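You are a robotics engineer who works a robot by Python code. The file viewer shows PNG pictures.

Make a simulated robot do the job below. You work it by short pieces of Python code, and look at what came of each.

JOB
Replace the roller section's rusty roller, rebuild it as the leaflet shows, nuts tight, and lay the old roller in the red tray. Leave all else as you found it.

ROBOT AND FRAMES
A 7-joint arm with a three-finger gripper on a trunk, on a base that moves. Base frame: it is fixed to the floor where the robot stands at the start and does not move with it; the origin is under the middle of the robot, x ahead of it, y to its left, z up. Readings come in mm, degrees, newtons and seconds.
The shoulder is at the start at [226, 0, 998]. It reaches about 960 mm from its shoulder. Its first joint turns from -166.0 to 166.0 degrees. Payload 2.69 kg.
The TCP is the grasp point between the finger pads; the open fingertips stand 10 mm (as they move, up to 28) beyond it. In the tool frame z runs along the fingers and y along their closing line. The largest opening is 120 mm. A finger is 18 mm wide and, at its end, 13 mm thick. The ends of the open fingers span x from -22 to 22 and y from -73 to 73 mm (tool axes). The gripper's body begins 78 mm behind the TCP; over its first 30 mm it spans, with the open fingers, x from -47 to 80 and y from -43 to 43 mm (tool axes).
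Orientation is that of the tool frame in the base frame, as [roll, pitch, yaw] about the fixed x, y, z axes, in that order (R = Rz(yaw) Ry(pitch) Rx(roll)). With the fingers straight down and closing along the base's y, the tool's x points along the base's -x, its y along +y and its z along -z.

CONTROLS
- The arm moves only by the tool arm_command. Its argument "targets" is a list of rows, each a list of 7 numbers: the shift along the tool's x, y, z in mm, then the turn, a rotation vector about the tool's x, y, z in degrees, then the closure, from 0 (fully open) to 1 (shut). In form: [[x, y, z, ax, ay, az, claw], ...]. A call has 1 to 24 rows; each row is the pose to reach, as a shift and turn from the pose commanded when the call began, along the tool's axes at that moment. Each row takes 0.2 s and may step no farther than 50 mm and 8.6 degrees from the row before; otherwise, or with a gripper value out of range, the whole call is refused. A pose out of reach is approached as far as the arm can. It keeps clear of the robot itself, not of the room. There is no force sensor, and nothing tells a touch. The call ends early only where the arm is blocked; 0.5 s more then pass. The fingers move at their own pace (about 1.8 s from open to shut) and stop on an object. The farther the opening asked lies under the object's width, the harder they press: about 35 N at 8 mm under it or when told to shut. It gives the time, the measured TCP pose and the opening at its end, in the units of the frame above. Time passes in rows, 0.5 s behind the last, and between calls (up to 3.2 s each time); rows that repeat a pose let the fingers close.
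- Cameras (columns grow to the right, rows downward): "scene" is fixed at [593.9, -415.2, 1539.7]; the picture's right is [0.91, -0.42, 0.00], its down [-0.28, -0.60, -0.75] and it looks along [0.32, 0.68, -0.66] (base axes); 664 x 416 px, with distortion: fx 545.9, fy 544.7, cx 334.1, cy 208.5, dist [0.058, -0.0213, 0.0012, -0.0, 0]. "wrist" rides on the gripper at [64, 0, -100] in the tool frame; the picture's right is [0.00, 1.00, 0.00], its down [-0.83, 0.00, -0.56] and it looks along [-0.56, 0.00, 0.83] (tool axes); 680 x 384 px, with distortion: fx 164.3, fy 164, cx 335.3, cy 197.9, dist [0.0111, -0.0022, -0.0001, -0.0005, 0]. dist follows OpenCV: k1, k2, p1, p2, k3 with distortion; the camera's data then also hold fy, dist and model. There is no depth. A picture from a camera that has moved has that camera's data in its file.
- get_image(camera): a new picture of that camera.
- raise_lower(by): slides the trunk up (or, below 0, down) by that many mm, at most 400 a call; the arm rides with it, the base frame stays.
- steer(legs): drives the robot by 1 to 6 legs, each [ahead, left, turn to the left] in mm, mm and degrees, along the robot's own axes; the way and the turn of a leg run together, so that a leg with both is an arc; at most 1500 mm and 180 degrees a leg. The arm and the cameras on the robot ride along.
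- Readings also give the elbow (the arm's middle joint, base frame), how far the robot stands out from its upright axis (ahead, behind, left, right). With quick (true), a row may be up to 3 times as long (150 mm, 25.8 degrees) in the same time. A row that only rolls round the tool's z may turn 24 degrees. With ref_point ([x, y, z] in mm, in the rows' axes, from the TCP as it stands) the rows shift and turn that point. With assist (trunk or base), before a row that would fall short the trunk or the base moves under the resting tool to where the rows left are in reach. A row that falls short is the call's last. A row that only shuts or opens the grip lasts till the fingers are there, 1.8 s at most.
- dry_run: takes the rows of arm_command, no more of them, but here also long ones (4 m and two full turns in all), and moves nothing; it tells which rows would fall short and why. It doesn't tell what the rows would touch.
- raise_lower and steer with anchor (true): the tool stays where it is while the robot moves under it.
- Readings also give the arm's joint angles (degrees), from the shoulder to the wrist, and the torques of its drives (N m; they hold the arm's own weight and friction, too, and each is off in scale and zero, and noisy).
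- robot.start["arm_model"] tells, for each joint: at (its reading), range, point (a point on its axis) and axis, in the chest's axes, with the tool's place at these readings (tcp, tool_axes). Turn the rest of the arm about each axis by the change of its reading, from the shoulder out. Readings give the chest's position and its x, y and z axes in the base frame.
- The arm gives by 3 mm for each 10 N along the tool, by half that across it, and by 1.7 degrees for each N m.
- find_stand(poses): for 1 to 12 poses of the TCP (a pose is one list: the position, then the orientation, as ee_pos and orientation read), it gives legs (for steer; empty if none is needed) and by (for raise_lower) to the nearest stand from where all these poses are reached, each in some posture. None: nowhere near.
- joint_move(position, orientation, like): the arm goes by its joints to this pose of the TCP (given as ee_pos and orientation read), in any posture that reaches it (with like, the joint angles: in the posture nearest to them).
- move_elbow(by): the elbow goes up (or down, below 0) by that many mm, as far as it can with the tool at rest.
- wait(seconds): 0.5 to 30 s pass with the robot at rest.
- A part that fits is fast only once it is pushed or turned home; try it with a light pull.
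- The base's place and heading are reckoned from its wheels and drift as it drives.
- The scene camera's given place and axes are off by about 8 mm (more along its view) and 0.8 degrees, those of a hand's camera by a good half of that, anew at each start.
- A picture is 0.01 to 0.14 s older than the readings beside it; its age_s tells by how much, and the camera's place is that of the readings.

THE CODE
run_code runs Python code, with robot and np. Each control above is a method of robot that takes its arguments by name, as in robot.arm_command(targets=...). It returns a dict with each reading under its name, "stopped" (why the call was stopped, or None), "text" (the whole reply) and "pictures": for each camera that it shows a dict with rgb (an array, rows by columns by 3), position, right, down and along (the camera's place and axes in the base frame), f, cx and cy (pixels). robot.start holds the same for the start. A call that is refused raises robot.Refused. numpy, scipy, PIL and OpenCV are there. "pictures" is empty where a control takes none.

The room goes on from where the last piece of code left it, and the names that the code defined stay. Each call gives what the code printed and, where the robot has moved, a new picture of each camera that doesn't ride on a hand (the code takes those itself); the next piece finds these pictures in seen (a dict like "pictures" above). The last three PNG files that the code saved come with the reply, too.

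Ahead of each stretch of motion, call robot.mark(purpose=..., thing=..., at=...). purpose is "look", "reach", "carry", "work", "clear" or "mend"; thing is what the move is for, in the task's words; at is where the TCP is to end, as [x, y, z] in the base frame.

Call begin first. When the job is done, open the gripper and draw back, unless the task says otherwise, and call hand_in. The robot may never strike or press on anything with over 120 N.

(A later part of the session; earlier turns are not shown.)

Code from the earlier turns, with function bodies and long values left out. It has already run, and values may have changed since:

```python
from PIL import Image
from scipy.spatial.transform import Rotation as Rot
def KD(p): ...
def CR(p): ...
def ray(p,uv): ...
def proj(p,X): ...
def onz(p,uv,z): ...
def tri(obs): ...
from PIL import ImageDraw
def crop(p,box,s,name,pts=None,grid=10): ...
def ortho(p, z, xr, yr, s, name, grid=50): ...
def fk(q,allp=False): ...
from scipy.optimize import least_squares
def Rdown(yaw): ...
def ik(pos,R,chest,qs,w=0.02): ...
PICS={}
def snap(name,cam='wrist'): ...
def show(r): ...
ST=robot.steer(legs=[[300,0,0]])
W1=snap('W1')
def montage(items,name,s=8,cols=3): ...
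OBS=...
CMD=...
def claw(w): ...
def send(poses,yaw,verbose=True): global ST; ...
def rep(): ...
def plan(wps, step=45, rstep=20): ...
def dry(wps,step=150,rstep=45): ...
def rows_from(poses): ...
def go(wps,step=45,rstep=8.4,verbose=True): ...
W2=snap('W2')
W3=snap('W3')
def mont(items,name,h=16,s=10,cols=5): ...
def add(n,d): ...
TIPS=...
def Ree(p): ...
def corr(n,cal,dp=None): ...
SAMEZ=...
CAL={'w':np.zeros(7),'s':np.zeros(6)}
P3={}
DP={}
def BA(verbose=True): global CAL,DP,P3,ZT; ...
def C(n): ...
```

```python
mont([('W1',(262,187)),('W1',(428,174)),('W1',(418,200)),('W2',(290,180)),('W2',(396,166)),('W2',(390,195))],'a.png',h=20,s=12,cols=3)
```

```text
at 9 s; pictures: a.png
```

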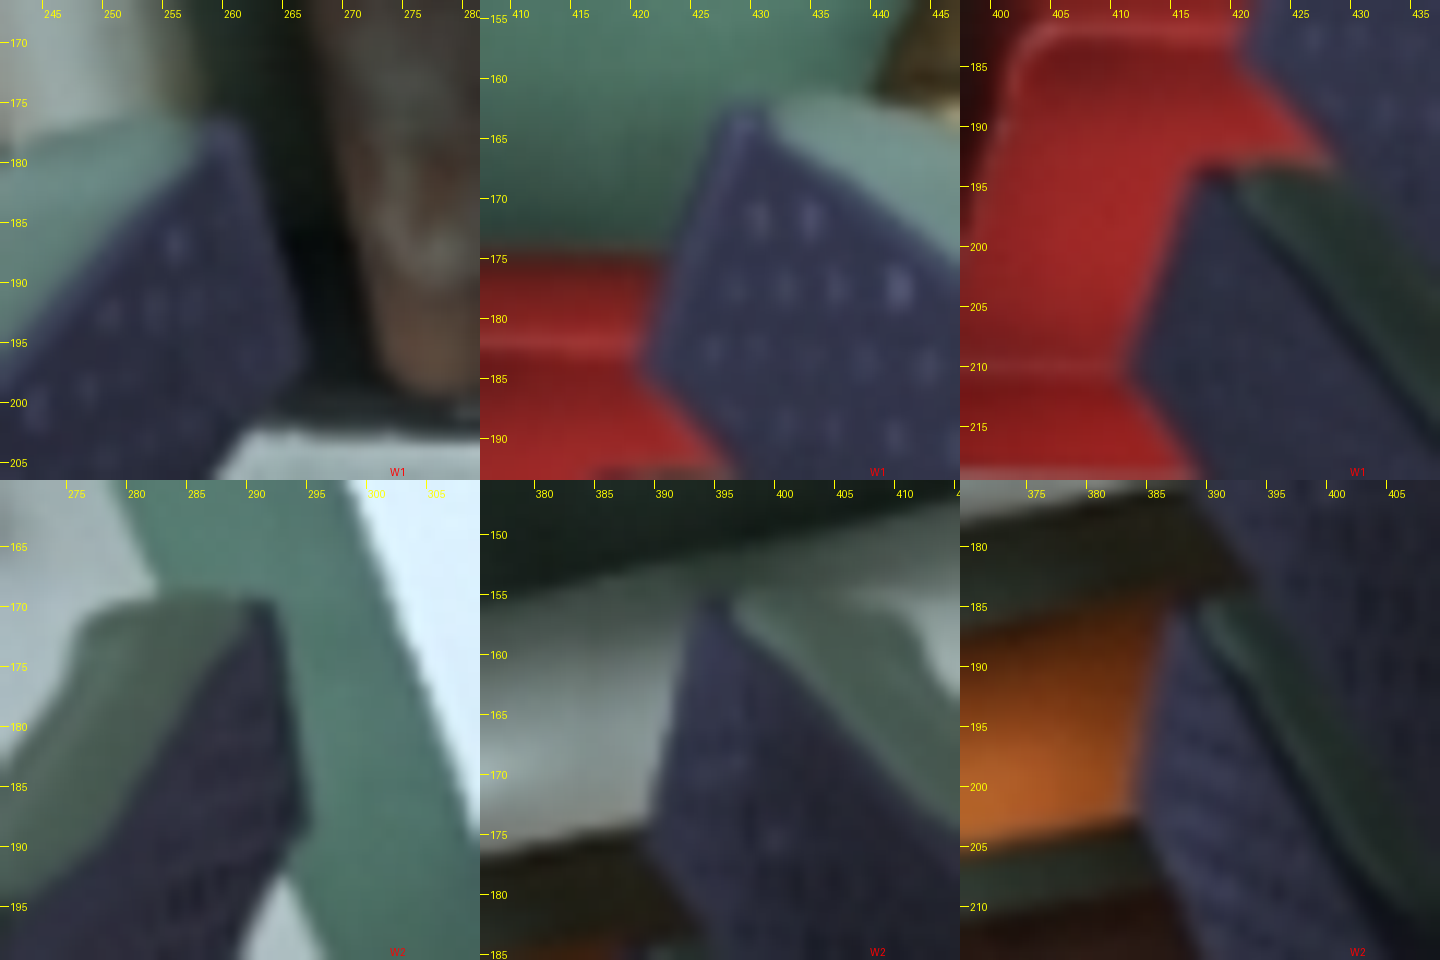

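```python
TIPS['W1']=[((9,-1),(261.6,176.2)),((-9,-1),(267.2,196.8)),((22,1),(427.8,162.2)),((4,1),(420.5,184)),((-4,1),(417.3,193)),((-22,1),(410.8,210.8))]
TIPS['W2']=[((9,-1),(292.2,169.3)),((-9,-1),(295.3,188.3)),((22,1),(393.6,155.2)),((4,1),(389.1,175.8)),((-4,1),(387,184.2)),((-22,1),(383.7,202))]
BA()
def circ(c,r,n=36): 
    a=np.linspace(0,2*np.pi,n,endpoint=False);return np.array(c)+np.c_[r*np.cos(a),r*np.sin(a),0*a]
N=P3['NL'];hb=P3['nbarLo'][2]
def nutpts(n,N,h=14,r=15): return proj(C(n),np.r_[circ(N,r),circ(N-[0,0,h],r),circ(N,5,12)])
mont([(n,proj(C(n),P3[k]),nutpts(n,P3[k],16),k) for n,k in [('W3','NL'),('W2','NL'),('W1','NR'),('W2','NR'),('W2','FL'),('S0','FR')]],'a.png',h=30,s=8,cols=3)
```

```text
cost 37.0 w [-4.62, -1.96, -0.64, -0.46, -0.04, -0.38, -0.05] +- [0.42, 2.18, 3.21, 0.11, 0.15, 0.17, 0.24] s [-5.81, 1.13, -11.56, -0.21, -0.04, 0.02]
zt {'W3': np.float64(25.234171632257976), 'W1': np.float64(10.80027998090109), 'W2': np.float64(27.076813453421394)} W0 [ 4.4  1.7  0.5  0.1 -0.  -0.5]
NL [739.9 149.7 930.8] [0.5 0.5 4.2]
FL [995.  142.3 978.3] [1.5 0.9 4.2]
FR [ 985.8 -188.3  978.3] [2.2 2.4 4.2]
NR [ 730.7 -180.7  930.7] [1.3 2.  4.2]
pinA [815.6 453.5 860.7] [1.5 5.  5.6]
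pinB [817.5 509.1 860.7] [1.7 5.7 5.6]
bdFL [858.  538.  853.7] [1.8 3.2 4.5]
bdFR [850.3 246.5 853.7] [0.8 1.1 4.5]
bdNR [700.8 250.6 853.7] [0.9 1.1 4.5]
bdNL [708.9 540.3 853.7] [1.7 3.2 4.5]
tbNL [681.2 570.9 847.4] [1.9 4.8 5.2]
nbarLo [729.  194.7 914.1] [0.6 0.7 4.2]
nbarLi [753.8 194.2 914.1] [0.5 0.7 4.2]
fbarLi [983.3 187.4 914.1] [1.4 0.9 4.2]
railLi [982.  185.7 964.1] [2.5 2.1 4.9]
HfarL [1260.5    0.2  861. ] [3.6 2.1 4.7]
redtop [715.5 -81.5 944.5] [1.  1.3 4.3]
HfarR [1254.9 -198.7  861. ] [3.9 3.3 4.7]
{'S0': {}, 'W0': {}, 'W1': {}, 'W2': {}, 'W3': {}, 'tipW3': [[-1.6, -0.8], [-1.8, 0.3], [-0.7, -1.0], [-1.0, 0.1], [-0.6, 0.1], [-0.6, 1.1]], 'tipW1': [[-0.1, 0.9], [-0.3, 0.1], [-0.9, 0.3], [-1.2, 0.7], [-1.0, 0.4], [-0.5, 0.2]], 'tipW2': [[4.7, -0.1], [4.1, -0.5], [2.3, -0.0], [2.2, -0.0], [2.4, -0.2], [2.0, -1.2]]}
at 9 s; pictures: a.png
```

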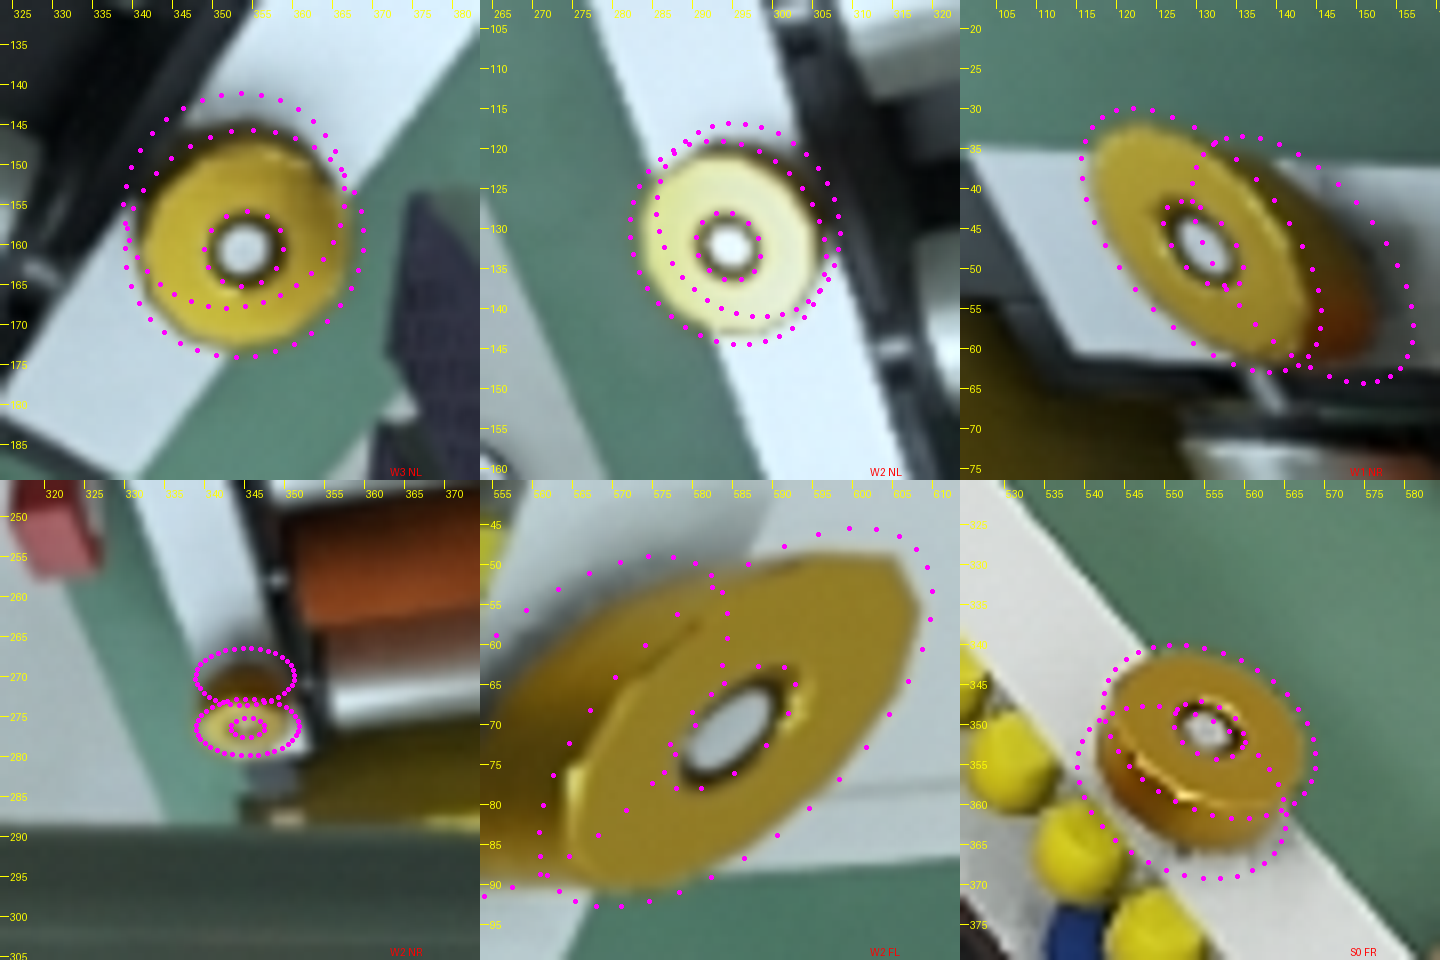

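```python
del TIPS['W2']
BA(False);print(CAL,ZT,P3['NL'],P3['nbarLo'])
W3b=snap('W3b')
mont([('W3',(305,180)),('W3',(375,175)),('W3',(354,160)),('W3b',(305,180)),('W3b',(375,175)),('W3b',(354,160))],'a.png',h=24,s=10,cols=3)
print(robot.get_image(camera='wrist')['text'])
```

```text
{'w': array([-5.1, -2.1, -0.5, -0.5, -0.1, -0.3, -0.1]), 's': array([ -6.7,   1.8, -12.3,  -0.2,   0. ,   0.1])} {'W3': np.float64(25.565892138144942), 'W1': np.float64(11.07287945133539)} [739.9 149.9 930.3] [729.1 194.9 913.7]
taken
at 9 s; pictures: a.png
```

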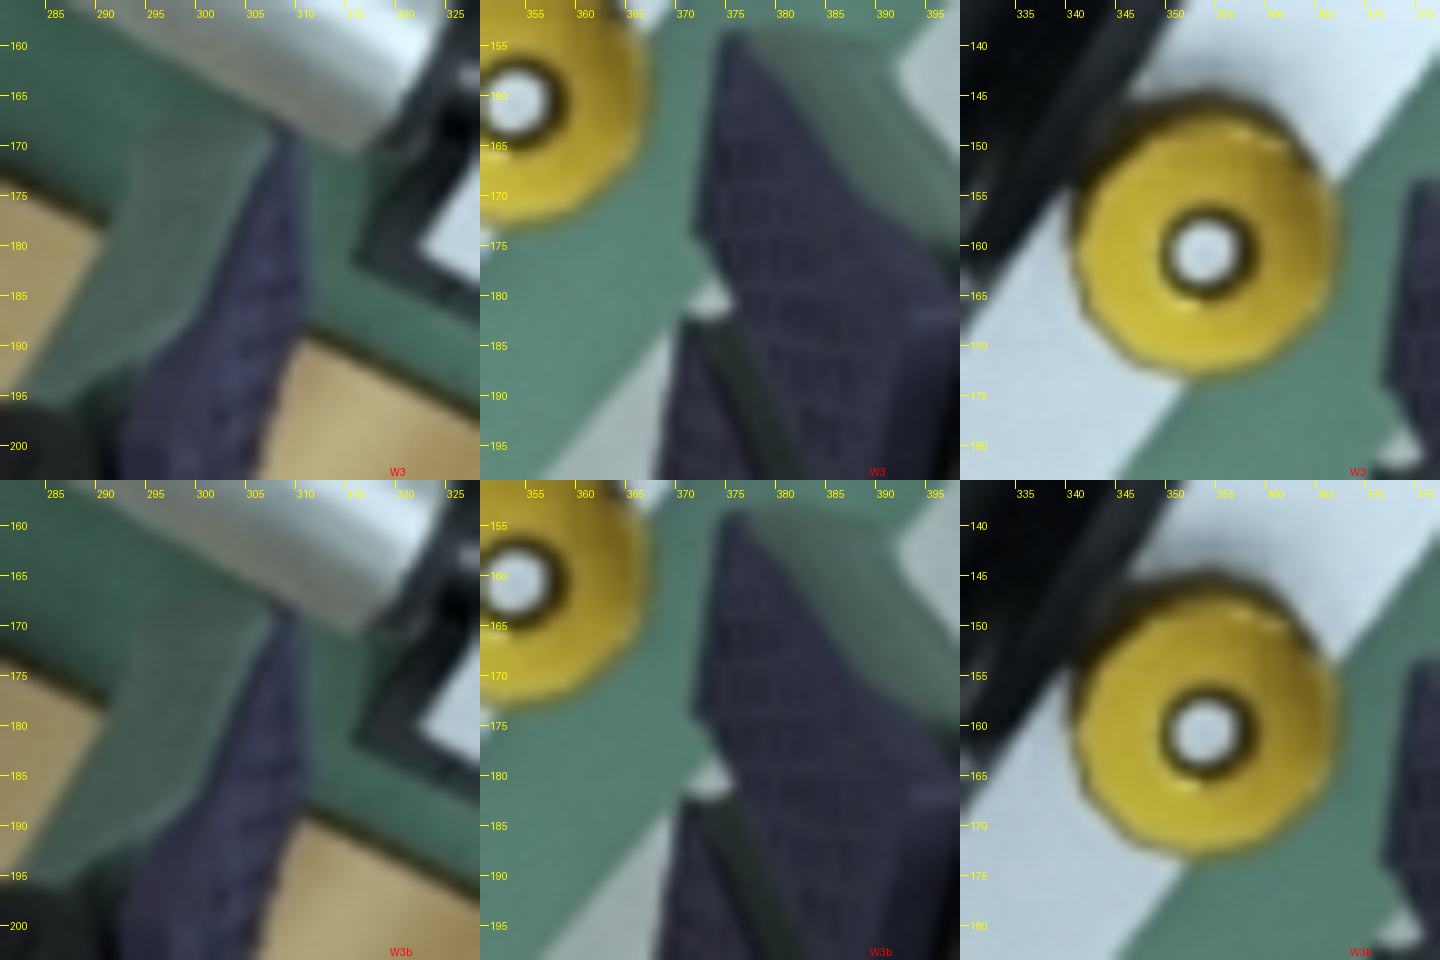

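```python
for n in ['W0','W1','W2','W3','W3b']:
    p=PICS[n];print(n,np.round(Ree(p).T@(p['position']-p['ee']),2).tolist(),np.round(Ree(p).T@CR(p),4).tolist(),p['age_s'],p['position'],p['ee'],p['ori'])
print(ST['text'])
```

```text
W0 [65.5, -0.64, -99.5] [[0.0055, -0.8317, -0.5552], [1.0, 0.0044, 0.0033], [-0.0004, -0.5552, 0.8317]] 0.023 [ 468.    76.3 1200.5] [ 533.5   77.  1101. ] [179.9   0.  179.9]
W1 [64.28, 0.03, -100.49] [[0.0047, -0.8309, -0.5563], [1.0, 0.0046, 0.0017], [0.0011, -0.5564, 0.8309]] 0.037 [ 770.2   74.1 1201.9] [ 834.3   73.8 1101.3] [179.9  -0.1 179.6]
W2 [64.56, -3.01, -99.72] [[0.0054, -0.8311, -0.5561], [1.0, 0.0056, 0.0013], [0.002, -0.5561, 0.8311]] 0.028 [ 805.7  180.1 1145.5] [ 791.8  116.8 1045.9] [179.9   0.1  74.8]
W3 [61.58, 0.94, -98.59] [[0.0054, -0.8318, -0.5551], [1.0, 0.0051, 0.0022], [0.001, -0.5551, 0.8318]] 0.028 [ 781.8  105.  1090. ] [752.  158.7 991.3] [180.   -0.1 -60.1]
W3b [61.58, 0.94, -98.59] [[0.0054, -0.8318, -0.5551], [1.0, 0.0051, 0.0022], [0.001, -0.5551, 0.8318]] 0.028 [ 781.8  105.  1090. ] [752.  158.7 991.3] [180.   -0.1 -60.1]
time_s: 9.2
ee_pos: [752.0, 158.7, 991.3]
orientation: [180.0, -0.1, -60.1]
width: 51.4
joint angles: [44.9, 118.5, -56.4, 131.7, -47.2, 92.8, 156.3]
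joint torques: [0.23, 10.56, 8.07, -5.16, 0.06, 0.13, 0.08]
elbow: [766.3, -200.2, 1184.8]
joints allow a turn about the tool's z of: [20.0, -340.0]
trunk travel left (down, up): [-575.0, 38.0]
robot x, y, heading: [302.7, 2.5, -0.4]
stands out: [537.0, 306.0, 306.0, 306.0]
chest position: [428.4, -0.9, 997.1]
chest axes: [[1.0, -0.0062, 0.0], [0.0062, 1.0, 0.0], [0.0, 0.0, 1.0]]
at 9 s; pictures: none, as the robot has not moved
```

```python
MN=np.array([[0.0052,-0.8314,-0.5556],[1.0,0.0049,0.0021],[0.001,-0.5556,0.8314]]);u,s,vt=np.linalg.svd(MN);MN=u@vt
CN=np.array([64,0,-100.])
def fixee(p):
    if 'ee_read' not in p: p['ee_read']=p['ee'].copy();p['ori_read']=p['ori'].copy()
    Rt=CR(p)@MN.T;p['ee']=p['position']-Rt@CN;p['ori']=Rot.from_matrix(Rt).as_euler('xyz',degrees=True)
for n in PICS:
    if n[0]=='W': fixee(PICS[n])
PICS['W2']['cmd']=np.array([790,118,1045.]);PICS['W3']['cmd']=np.array([750,160,990.])
def snap(name,cam='wrist'):
    r=robot.get_image(camera=cam);p=dict(r['pictures'][cam]);p['ee']=np.array(ST['ee_pos']);p['ori']=np.array(ST['orientation']);p['width']=ST['width'];p['cmd']=CMD['p'].copy();p['cmdR']=CMD['R'].copy()
    if cam=='wrist':
        fixee(p);print(name,'cam-ee minus cmd',p['ee']-p['cmd'],'read minus cmd',p['ee_read']-p['cmd'],np.round(p['ori'],2).tolist())
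    PICS[name]=p;return p
TIPS['W2']=[((9,-1),(292.2,169.3)),((-9,-1),(295.3,188.3)),((22,1),(393.6,155.2)),((4,1),(389.1,175.8)),((-4,1),(387,184.2)),((-22,1),(383.7,202))]
BA()
print({n:(PICS[n]['ee'],DP[n]) for n in DP})
```

```text
cost 12.4 w [-4.8, -1.66, -0.31, -0.43, -0.08, -0.32, -0.1] +- [0.4, 2.16, 3.19, 0.11, 0.14, 0.16, 0.24] s [-6.07, 0.97, -10.22, -0.21, -0.02, 0.07]
zt {'W3': np.float64(27.58078412585239), 'W1': np.float64(11.090391669202873), 'W2': np.float64(24.388436366822845)} W0 [ 4.8  2.2  0.5  0.1 -0.  -0.5]
NL [740.1 149.7 931.2] [0.5 0.5 4.2]
FL [994.6 141.8 978.6] [1.5 0.9 4.1]
FR [ 985.1 -188.   978.6] [2.2 2.3 4.2]
NR [ 730.5 -180.2  931.2] [1.3 2.  4.2]
pinA [816.  453.6 860.5] [1.5 5.  5.6]
pinB [818.  509.3 860.5] [1.7 5.7 5.6]
bdFL [858.4 537.1 854.2] [1.7 3.1 4.5]
bdFR [850.3 246.2 854.3] [0.8 1.  4.5]
bdNR [701.1 250.5 854.2] [0.9 1.1 4.5]
bdNL [709.5 539.8 854.2] [1.7 3.1 4.5]
tbNL [681.9 570.2 848.1] [1.9 4.8 5.2]
nbarLo [729.2 194.6 914.6] [0.6 0.7 4.2]
nbarLi [753.9 194.1 914.6] [0.5 0.7 4.2]
fbarLi [982.9 186.9 914.6] [1.4 0.9 4.2]
railLi [981.6 185.  964.6] [2.5 2.1 4.9]
HfarL [1259.2   -0.1  861.7] [3.5 2.  4.7]
redtop [715.5 -81.1 945.1] [1.  1.3 4.3]
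HfarR [1253.3 -198.5  861.7] [3.9 3.2 4.7]
{'S0': {}, 'W0': {}, 'W1': {}, 'W2': {}, 'W3': {}, 'tipW3': [[0.7, -0.3], [0.3, 0.2], [-0.4, -0.1], [-0.7, 0.3], [-0.2, 0.1], [-0.2, 0.6]], 'tipW1': [[-0.1, 0.5], [-0.3, -0.1], [-0.1, -0.3], [-0.5, 0.2], [-0.3, 0.0], [0.1, -0.0]], 'tipW2': [[0.4, 0.3], [0.2, 0.2], [-0.2, -0.1], [-0.2, 0.4], [0.1, 0.3], [-0.3, -0.5]]}
{'W0': (array([ 531.9,   76.5, 1100.5]), array([ 4.8,  2.2,  0.5,  0.1, -0. , -0.5])), 'W1': (array([ 834.1,   73.8, 1101.8]), array([-0.2,  0.1, -0.3, -0. ,  0. ,  0. ])), 'W2': (array([ 788.9,  118.1, 1045.6]), array([ 0.2,  0. ,  0.2, -0. , -0. , -0. ])), 'W3': (array([750. , 160.3, 989.8]), array([ 0. , -0.1, -0. ,  0. , -0. ,  0. ]))}
at 9 s; pictures: none, as the robot has not moved
```

```python
def secframe():
    global O,PSI,U,V
    O=np.mean([P3[k] for k in('NL','NR','FL','FR')],0);O[2]=0
    v=P3['NL']-P3['NR'];u=P3['FL']-P3['NL'];PSI=np.degrees((np.arctan2(-v[0],v[1])+np.arctan2(u[1],u[0]))/2)
    U=np.array([np.cos(np.radians(PSI)),np.sin(np.radians(PSI)),0]);V=np.array([-U[1],U[0],0])
secframe();print(O,PSI)
def SP(u,v,z): return O+U*u+V*v+np.array([0,0,z])
def toS(X): X=np.array(X)-O;return np.array([X@U,X@V,X[2]])
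from scipy.ndimage import map_coordinates,gaussian_filter
def sil(p,A,d,r,ts,side):
    o=p['position'];w=A-o;w=w-d*(w@d);L=np.linalg.norm(w);w/=L;n=np.cross(d,w);s=r/L
    off=r*(-s*w+side*np.sqrt(1-s*s)*n);return A+off+np.outer(ts,d)
def edge_find(p,uv,nrm,rng=3):
    img=p['rgb'].astype(float);ts=np.arange(-rng,rng+.01,.1);out=[]
    for q,n in zip(uv,nrm):
        P=q+np.outer(ts,n)
        prof=np.array([map_coordinates(img[...,c],[P[:,1],P[:,0]],order=1,mode='nearest') for c in range(3)])
        g=np.linalg.norm(np.gradient(gaussian_filter(prof,(0,4)),axis=1),axis=0);i=g.argmax()
        out.append((q+ts[i]*n,g[i]*10 if 0<i<len(ts)-1 else 0))
    return np.array([o[0] for o in out]),np.array([o[1] for o in out])
def nrm_of(uv):
    t=np.gradient(uv,axis=0);t/=np.linalg.norm(t,axis=1)[:,None];return np.c_[-t[:,1],t[:,0]]
def inimg(p,uv): h,w=p['rgb'].shape[:2];return (uv[:,0]>3)&(uv[:,0]<w-4)&(uv[:,1]>3)&(uv[:,1]<h-4)
use=[('W1',range(0,7),(-95,30)),('W2',[0,1],(-90,90)),('W3',[0,1],(-90,-10)),('S0',range(0,6),(-80,80))]
par=np.array([0,55,901,16.])
for it in range(4):
    E=[]
    for n,ks,(a,b) in use:
        p=C(n)
        for k in ks:
            for sd in(-1,1):
                uv=proj(p,sil(p,SP(0,par[0]+(3.5-k)*par[1],par[2]),U,par[3],np.linspace(a,b,10),sd));nr=nrm_of(uv);m=inimg(p,uv)
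                q,g=edge_find(p,uv[m],nr[m],4 if it<2 else 2)
                for qq,gg in zip(q,g):
                    if gg>6:E.append((n,k,ray(p,qq),p['position']))
    def f(x):
        return np.array([abs((SP(0,x[0]+(3.5-k)*x[1],x[2])-o)@np.cross(d,U))/np.linalg.norm(np.cross(d,U))-x[3] for n,k,d,o in E])
    s=least_squares(f,par,loss='cauchy',f_scale=.7);par=s.x;print(par,len(E),np.median(abs(s.fun)))
ROL=par.copy()
for n,nm in(('W2','a.png'),('W1','b.png')):
    p=C(n);pts=np.concatenate([proj(p,sil(p,SP(0,par[0]+(3.5-k)*par[1],par[2]),U,par[3],np.linspace(-105,105,8),sd)) for k in range(8) for sd in(-1,1)])
    crop(p,(260,0,560,290) if n=='W2' else (60,0,450,240),4,nm,pts=pts,grid=20)
```

```text
[862.6 -19.2   0. ] -1.7172941098027428
[ -0.3  55.1 900.7  15.9] 340 0.28183728168355593
[ -0.3  55.1 900.7  15.9] 340 0.2980502950675019
[ -0.2  55.1 900.5  15.9] 337 0.2619303166031379
[ -0.2  55.1 900.5  15.9] 337 0.2728150621014187
at 9 s; pictures: a.png, b.png
```

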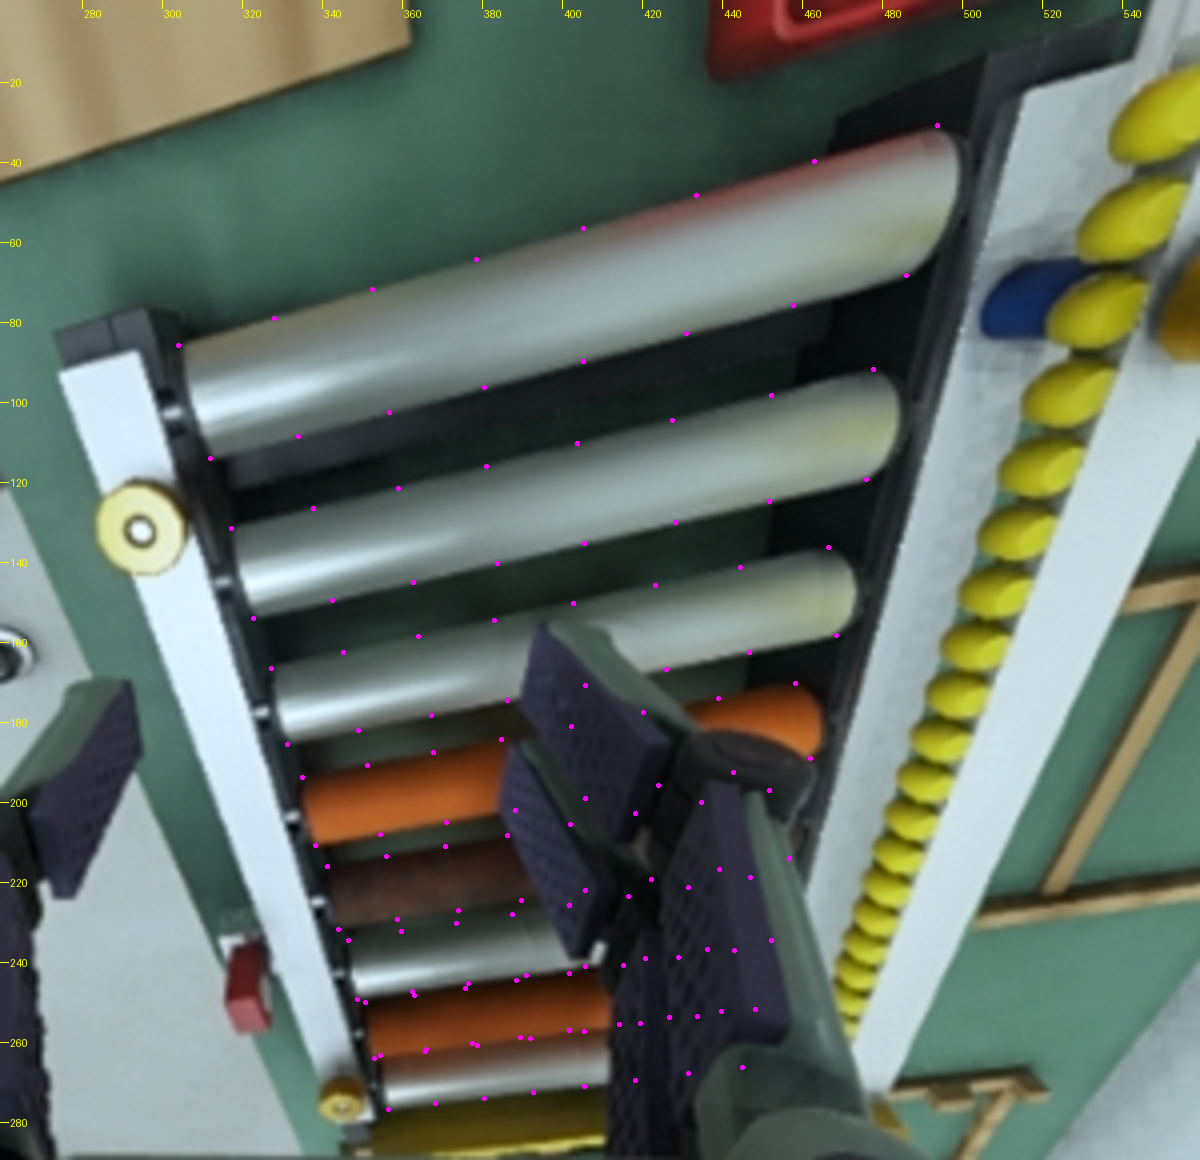

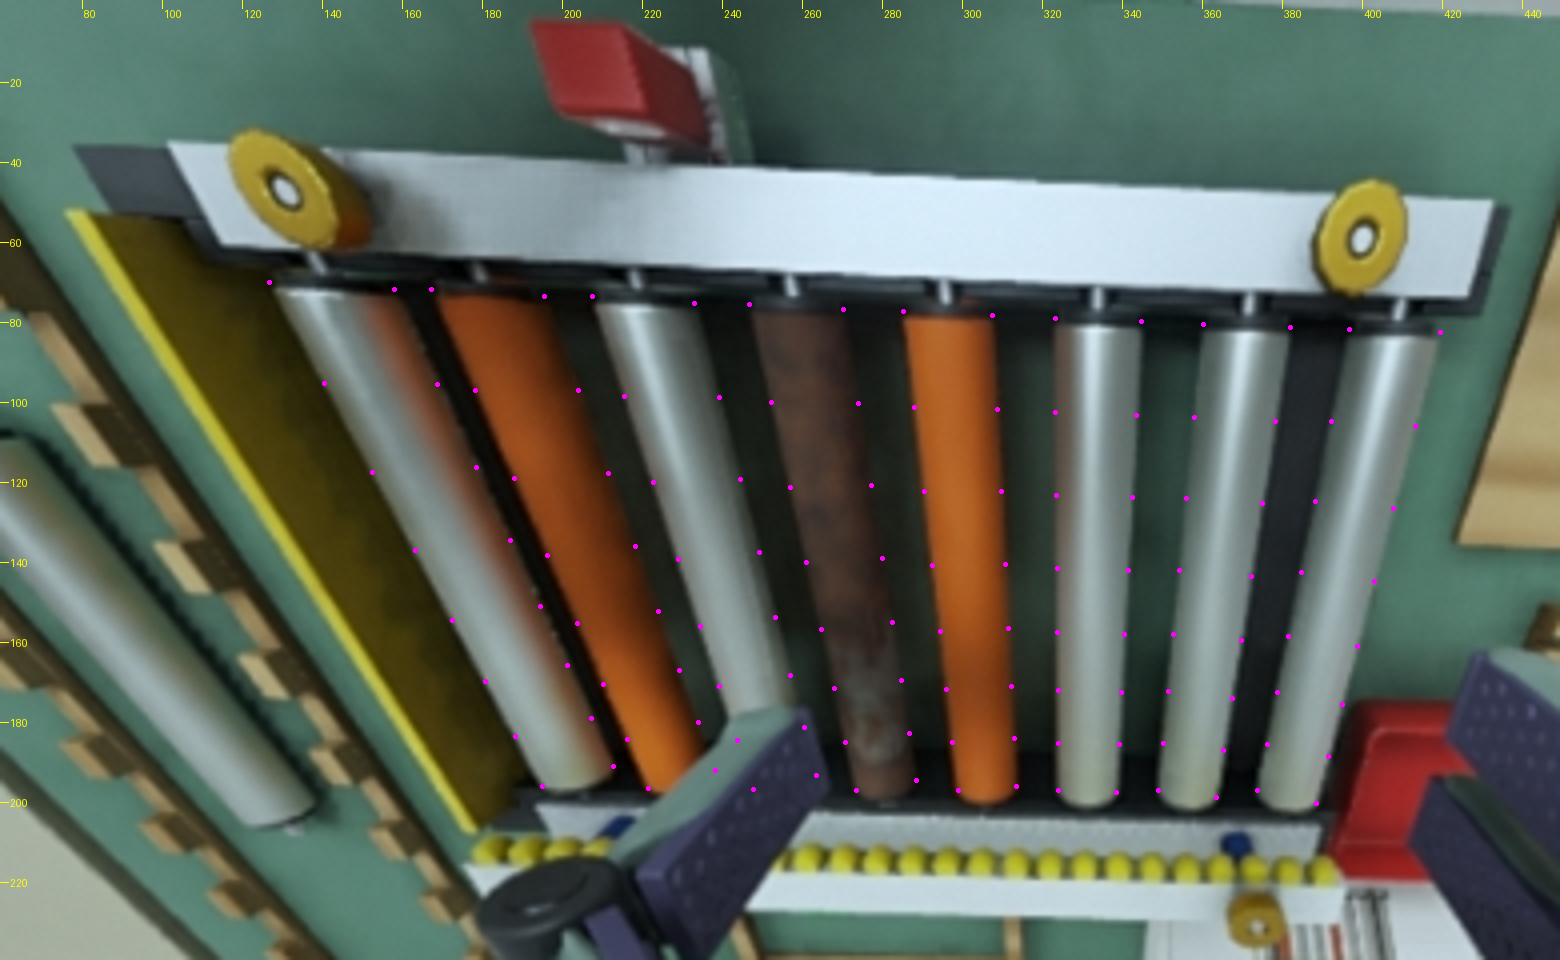

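```python
go([((740.1,149.7,968),-68,claw(44),20),((740.1,149.7,947.5),-68,None,12)])
p=snap('W4')
def nutpts(n,N,h=12,r=13.5): return proj(C(n),np.r_[circ(N,r,24),circ(N,5,12)])
def axispts(n,zs=(10,15,20,25,30)):
    p=PICS[n];return proj(C(n),p['ee']+np.outer(zs,Ree(p)[:,2]))
crop(p,(280,140,410,240),10,'a.png',pts=np.r_[nutpts('W4',P3['NL']),axispts('W4')])
```

```text
t 10.4 ee [743.0, 149.6, 947.7] [-180.0, -0.3, -67.8] w 43.8 | err [ 2.9 -0.1  0.2] [-0.28, -0.11, 0.2] 
   q [46.6, 116.0, -59.8, 138.4, -51.0, 88.5, 165.9] tq [0.41, 11.79, 7.81, -4.67, 0.09, 0.1, 0.05] elb [766.1, -210.7, 1169.2] ch 997.0
W4 cam-ee minus cmd [ 1.7 -1.  -0.3] read minus cmd [ 2.9 -0.1  0.2] [179.84, -0.19, -67.92]
at 10 s; pictures: scene, a.png
```

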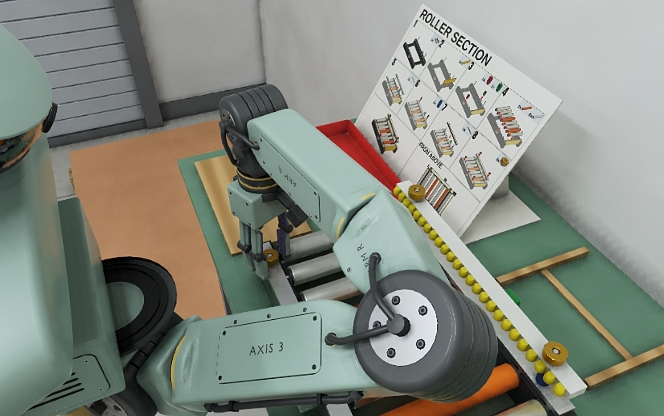

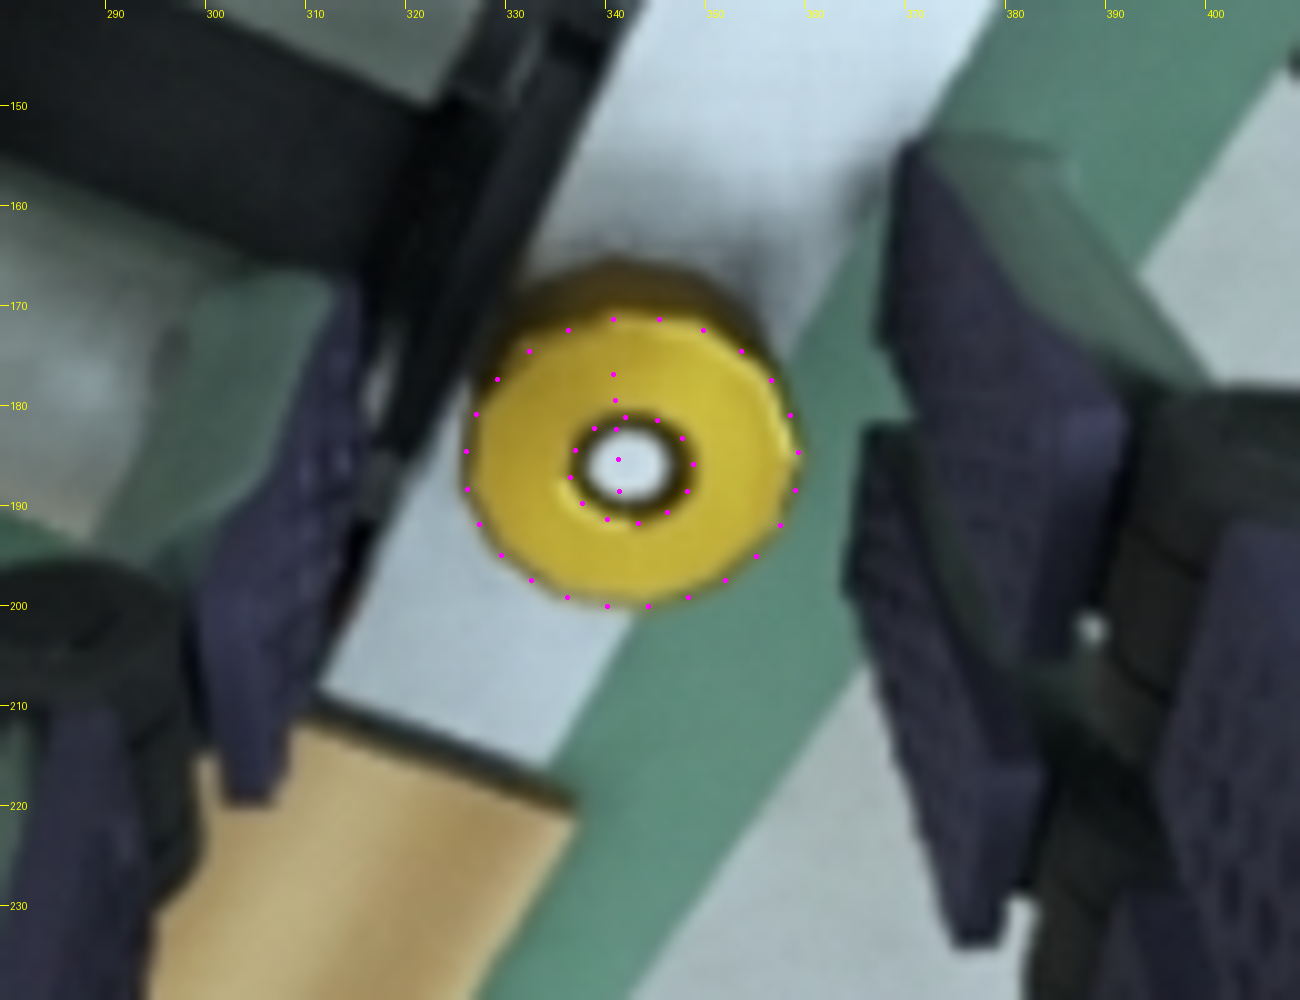

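```python
robot.mark(purpose='work',thing='near left nut',at=[740,150,948])
go([((738.7,150.6,947.5),None,claw(36)),(None,None,1.0)])
p=snap('W5')
crop(p,(280,140,410,240),10,'a.png',pts=np.r_[nutpts('W5',P3['NL']),axispts('W5')])
```

```text
t 11.5 ee [741.9, 151.0, 948.1] [-179.7, -0.1, -68.1] w 26.8 | err [3.2 0.4 0.6] [0.02, -0.32, -0.1] 
   q [46.5, 116.3, -59.6, 138.4, -50.9, 88.3, 166.2] tq [0.07, 11.63, 6.91, -3.79, 0.62, 0.59, 0.07] elb [766.7, -208.8, 1172.3] ch 997.0
W5 cam-ee minus cmd [ 1.9 -0.4  0.7] read minus cmd [3.2 0.4 0.6] [-179.79, -0.11, -68.01]
at 12 s; pictures: scene, a.png
```

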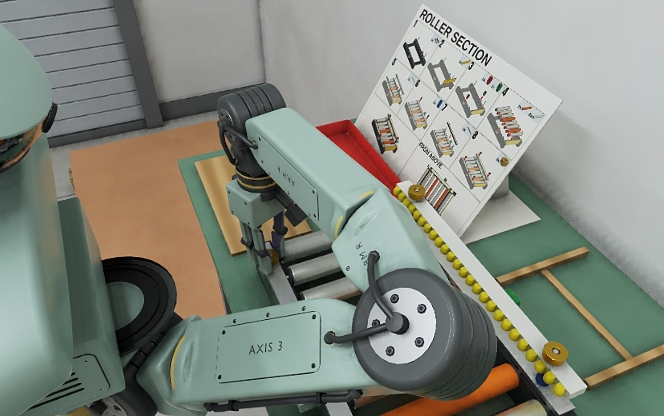

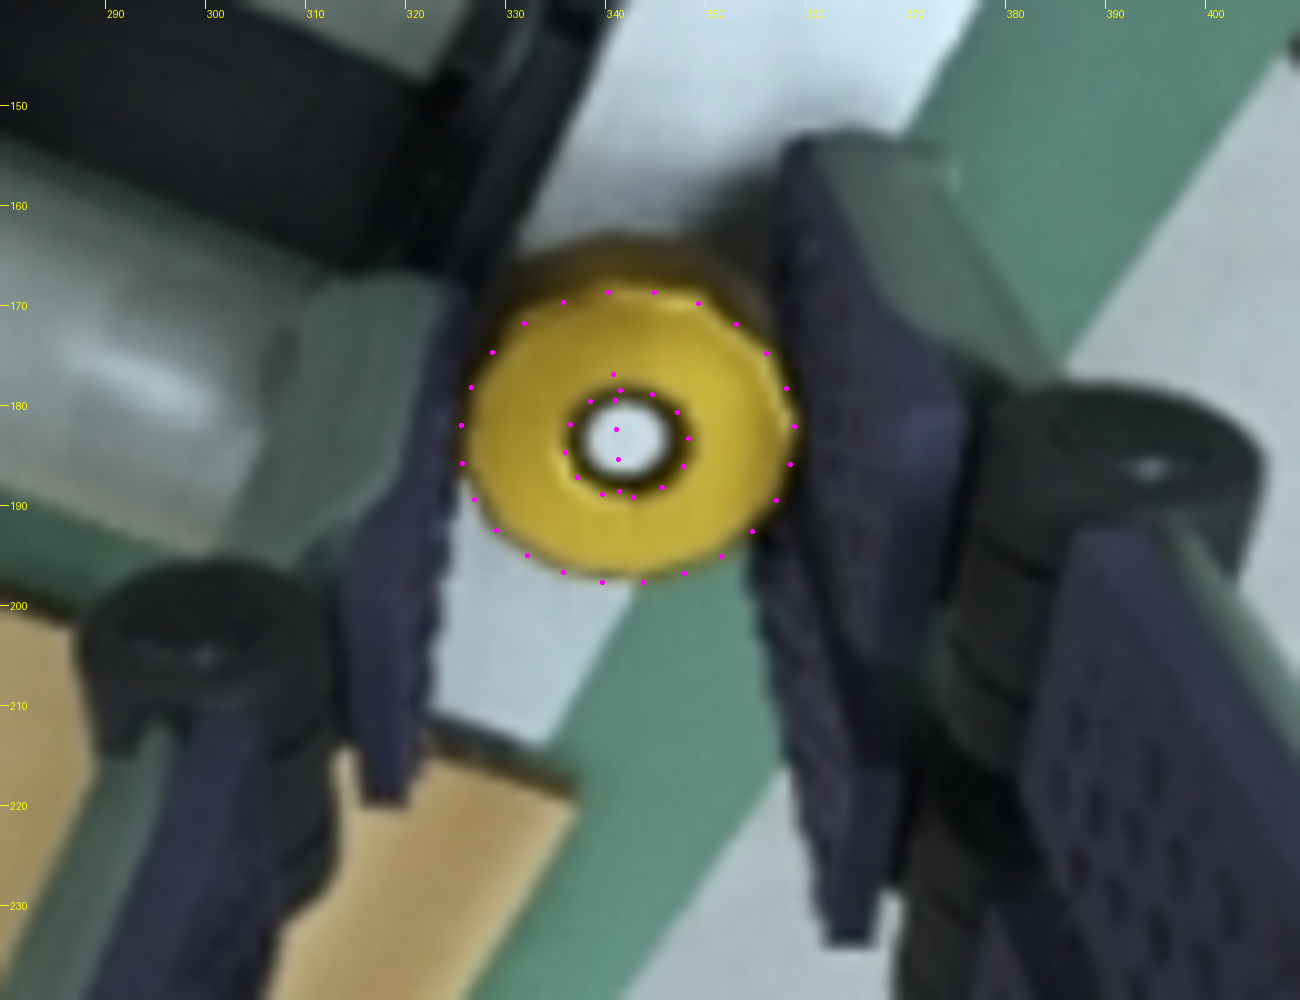

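```python
def roll(yaw,verbose=True): return go([(None,yaw,None)],rstep=23.5,verbose=verbose)
roll(50)
p=snap('W6')
crop(p,(280,140,410,240),10,'a.png',pts=np.r_[nutpts('W6',P3['NL']),axispts('W6')])
```

```text
t 13.2 ee [741.4, 150.1, 949.1] [179.8, -0.1, 49.9] w 26.8 | err [ 2.7 -0.5  1.6] [-0.05, -0.22, -0.1] 
   q [38.4, 103.4, -56.7, 138.8, -56.0, 100.2, 57.3] tq [-1.26, 12.77, 6.71, -2.82, -0.1, -1.26, 0.08] elb [816.2, -198.1, 1103.2] ch 998.7
W6 cam-ee minus cmd [ 1.4 -1.3  1.3] read minus cmd [ 2.7 -0.5  1.6] [179.87, -0.3, 49.91]
at 13 s; pictures: scene, a.png
```

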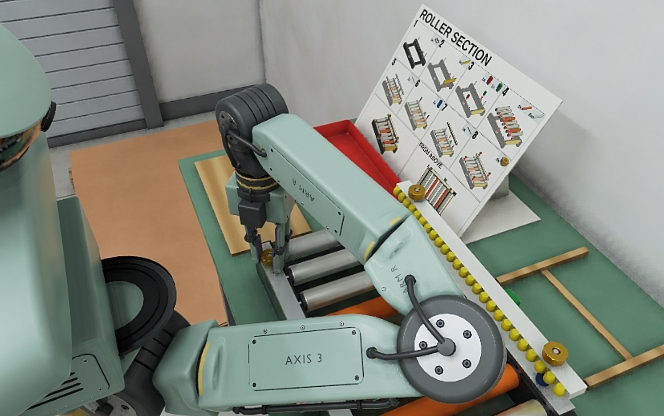

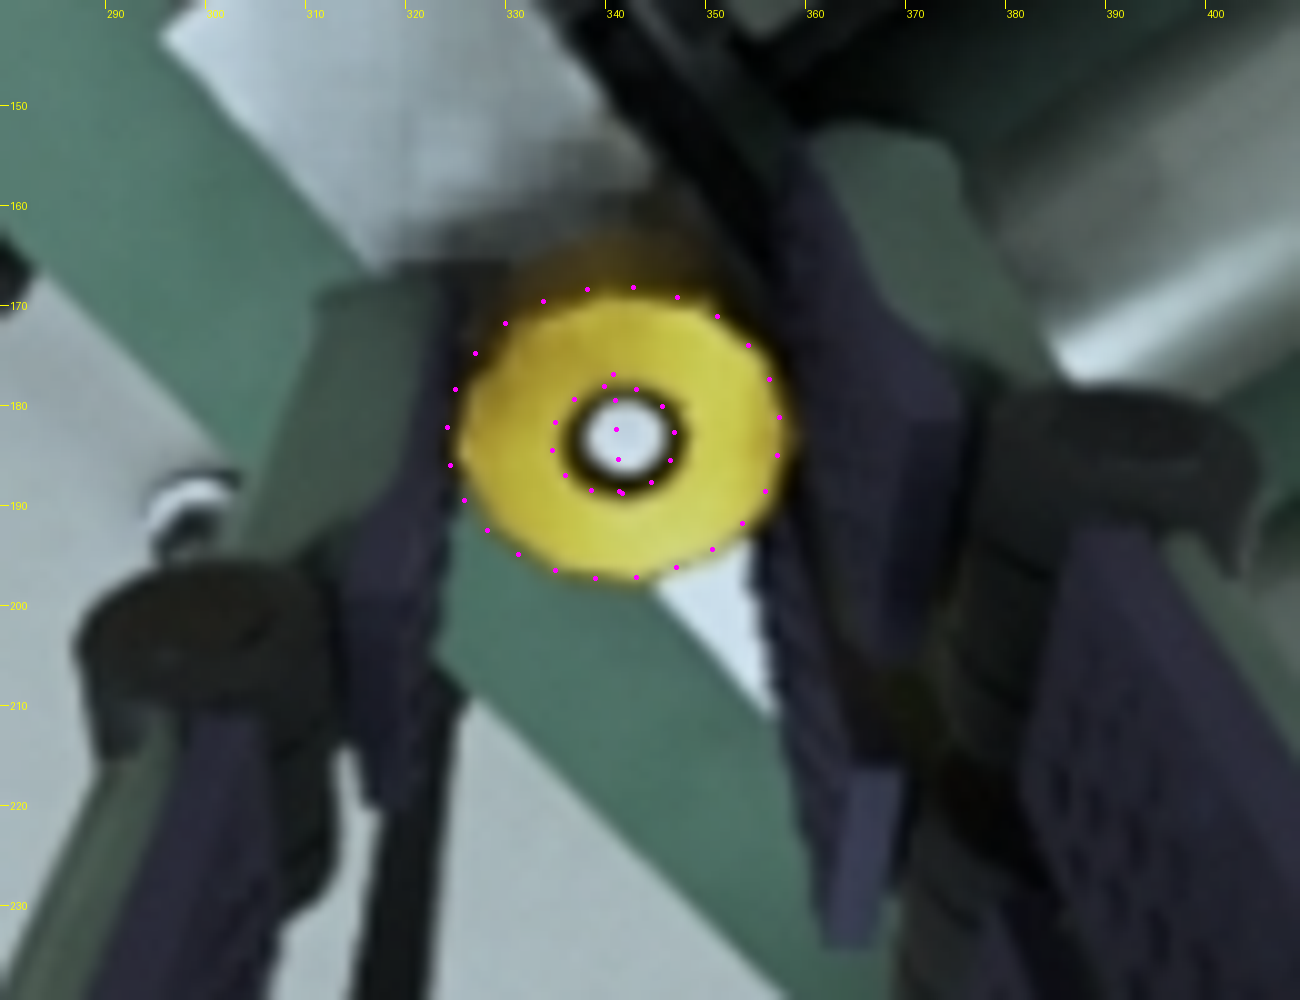

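```python
print([l for l in ST['text'].split('\n') if 'allow' in l])
try:
    go([(CMD['p']+[0,0,2.0],268,None)],rstep=23.5)
except robot.Refused as e:
    print(e);roll(268)
print([l for l in ST['text'].split('\n') if 'allow' in l])
p=snap('W7')
crop(p,(280,140,410,240),10,'a.png',pts=np.r_[nutpts('W7',P3['NL']),axispts('W7')])
```

```text
["joints allow a turn about the tool's z of: [130.0, -240.0]"]
t 15.7 ee [741.6, 150.5, 949.1] [-179.7, 0.2, -91.7] w 26.8 | err [ 2.9 -0.1 -0.4] [0.19, -0.31, 0.3] 
   q [34.5, 98.2, -54.5, 138.3, -57.3, 106.0, -157.5] tq [-1.17, 13.63, 8.5, -2.38, 1.37, -0.25, 0.05] elb [832.8, -179.0, 1067.0] ch 994.5
["joints allow a turn about the tool's z of: [340.0, -20.0]"]
W7 cam-ee minus cmd [ 3.1 -0.7 -0.8] read minus cmd [ 2.9 -0.1 -0.4] [-179.77, 0.28, -91.68]
at 16 s; pictures: scene, a.png
```

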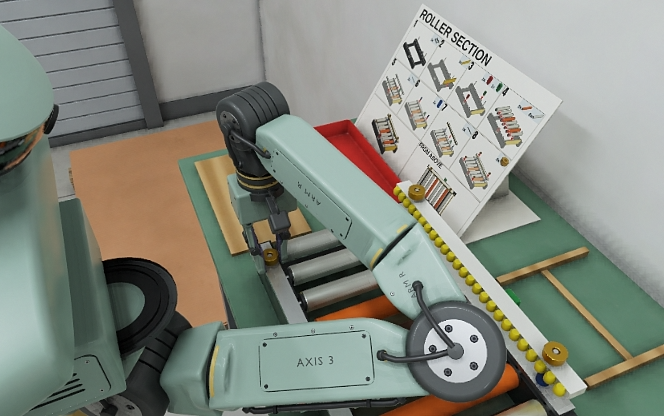

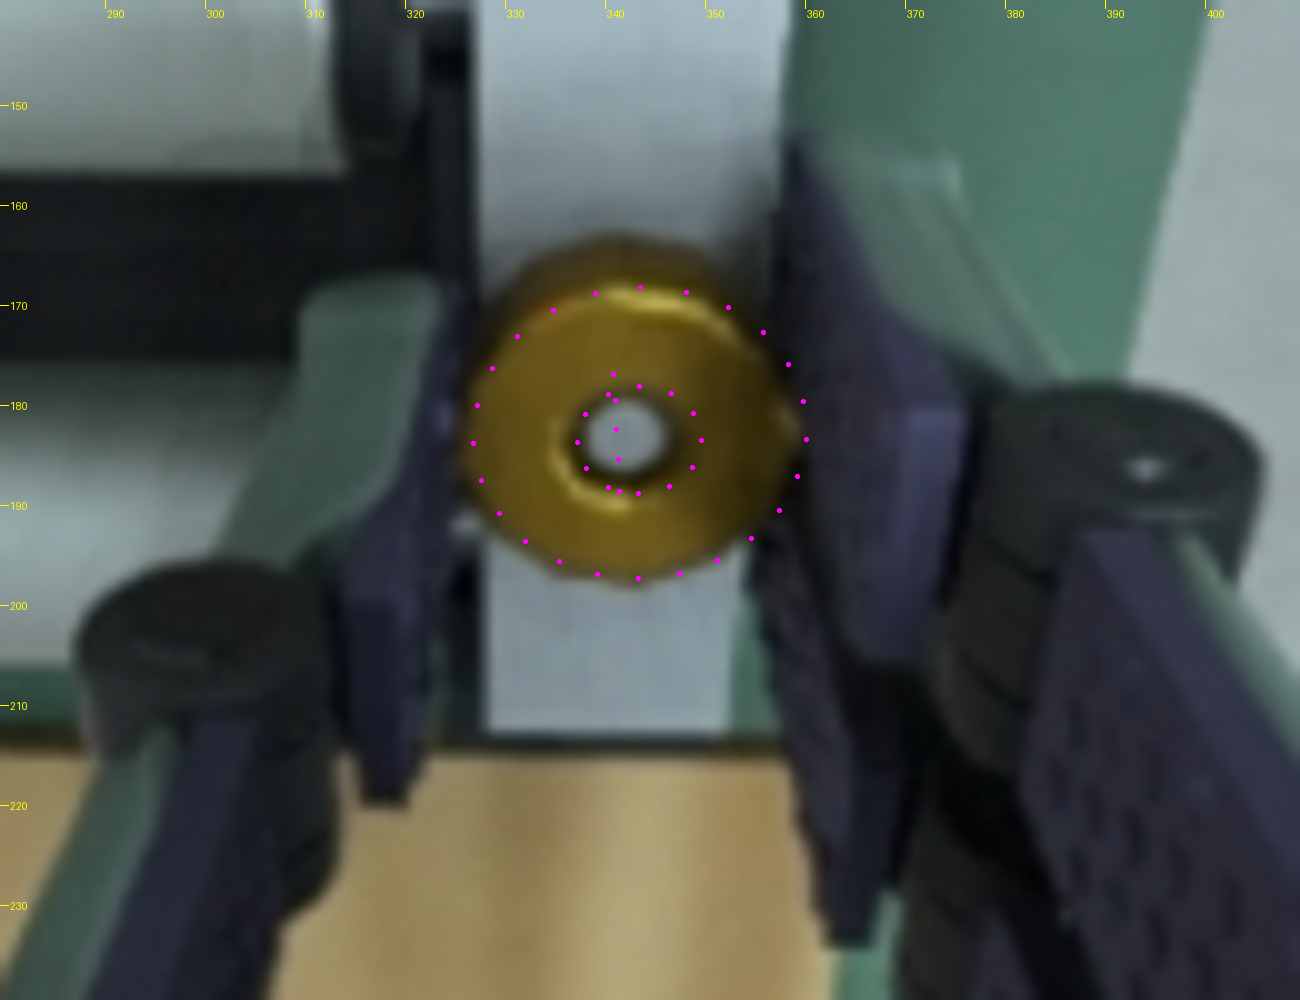

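```python
go([(CMD['p']+[0,0,4.0],None,None)])
p=snap('W8')
crop(p,(280,140,410,240),10,'a.png',pts=np.r_[nutpts('W8',P3['NL']),axispts('W8')])
```

```text
t 16.0 ee [741.6, 150.6, 949.1] [-179.7, 0.1, -91.7] w 26.8 | err [ 2.9  0.  -4.4] [0.09, -0.3, 0.3] 
   q [34.4, 98.3, -54.4, 138.3, -57.3, 106.0, -157.5] tq [-1.62, 15.03, 10.87, -4.85, 1.15, -0.8, 0.08] elb [836.2, -177.1, 1068.6] ch 994.2
W8 cam-ee minus cmd [ 3.2 -0.7 -4.8] read minus cmd [ 2.9  0.  -4.4] [-179.78, 0.22, -91.61]
at 16 s; pictures: scene, a.png
```

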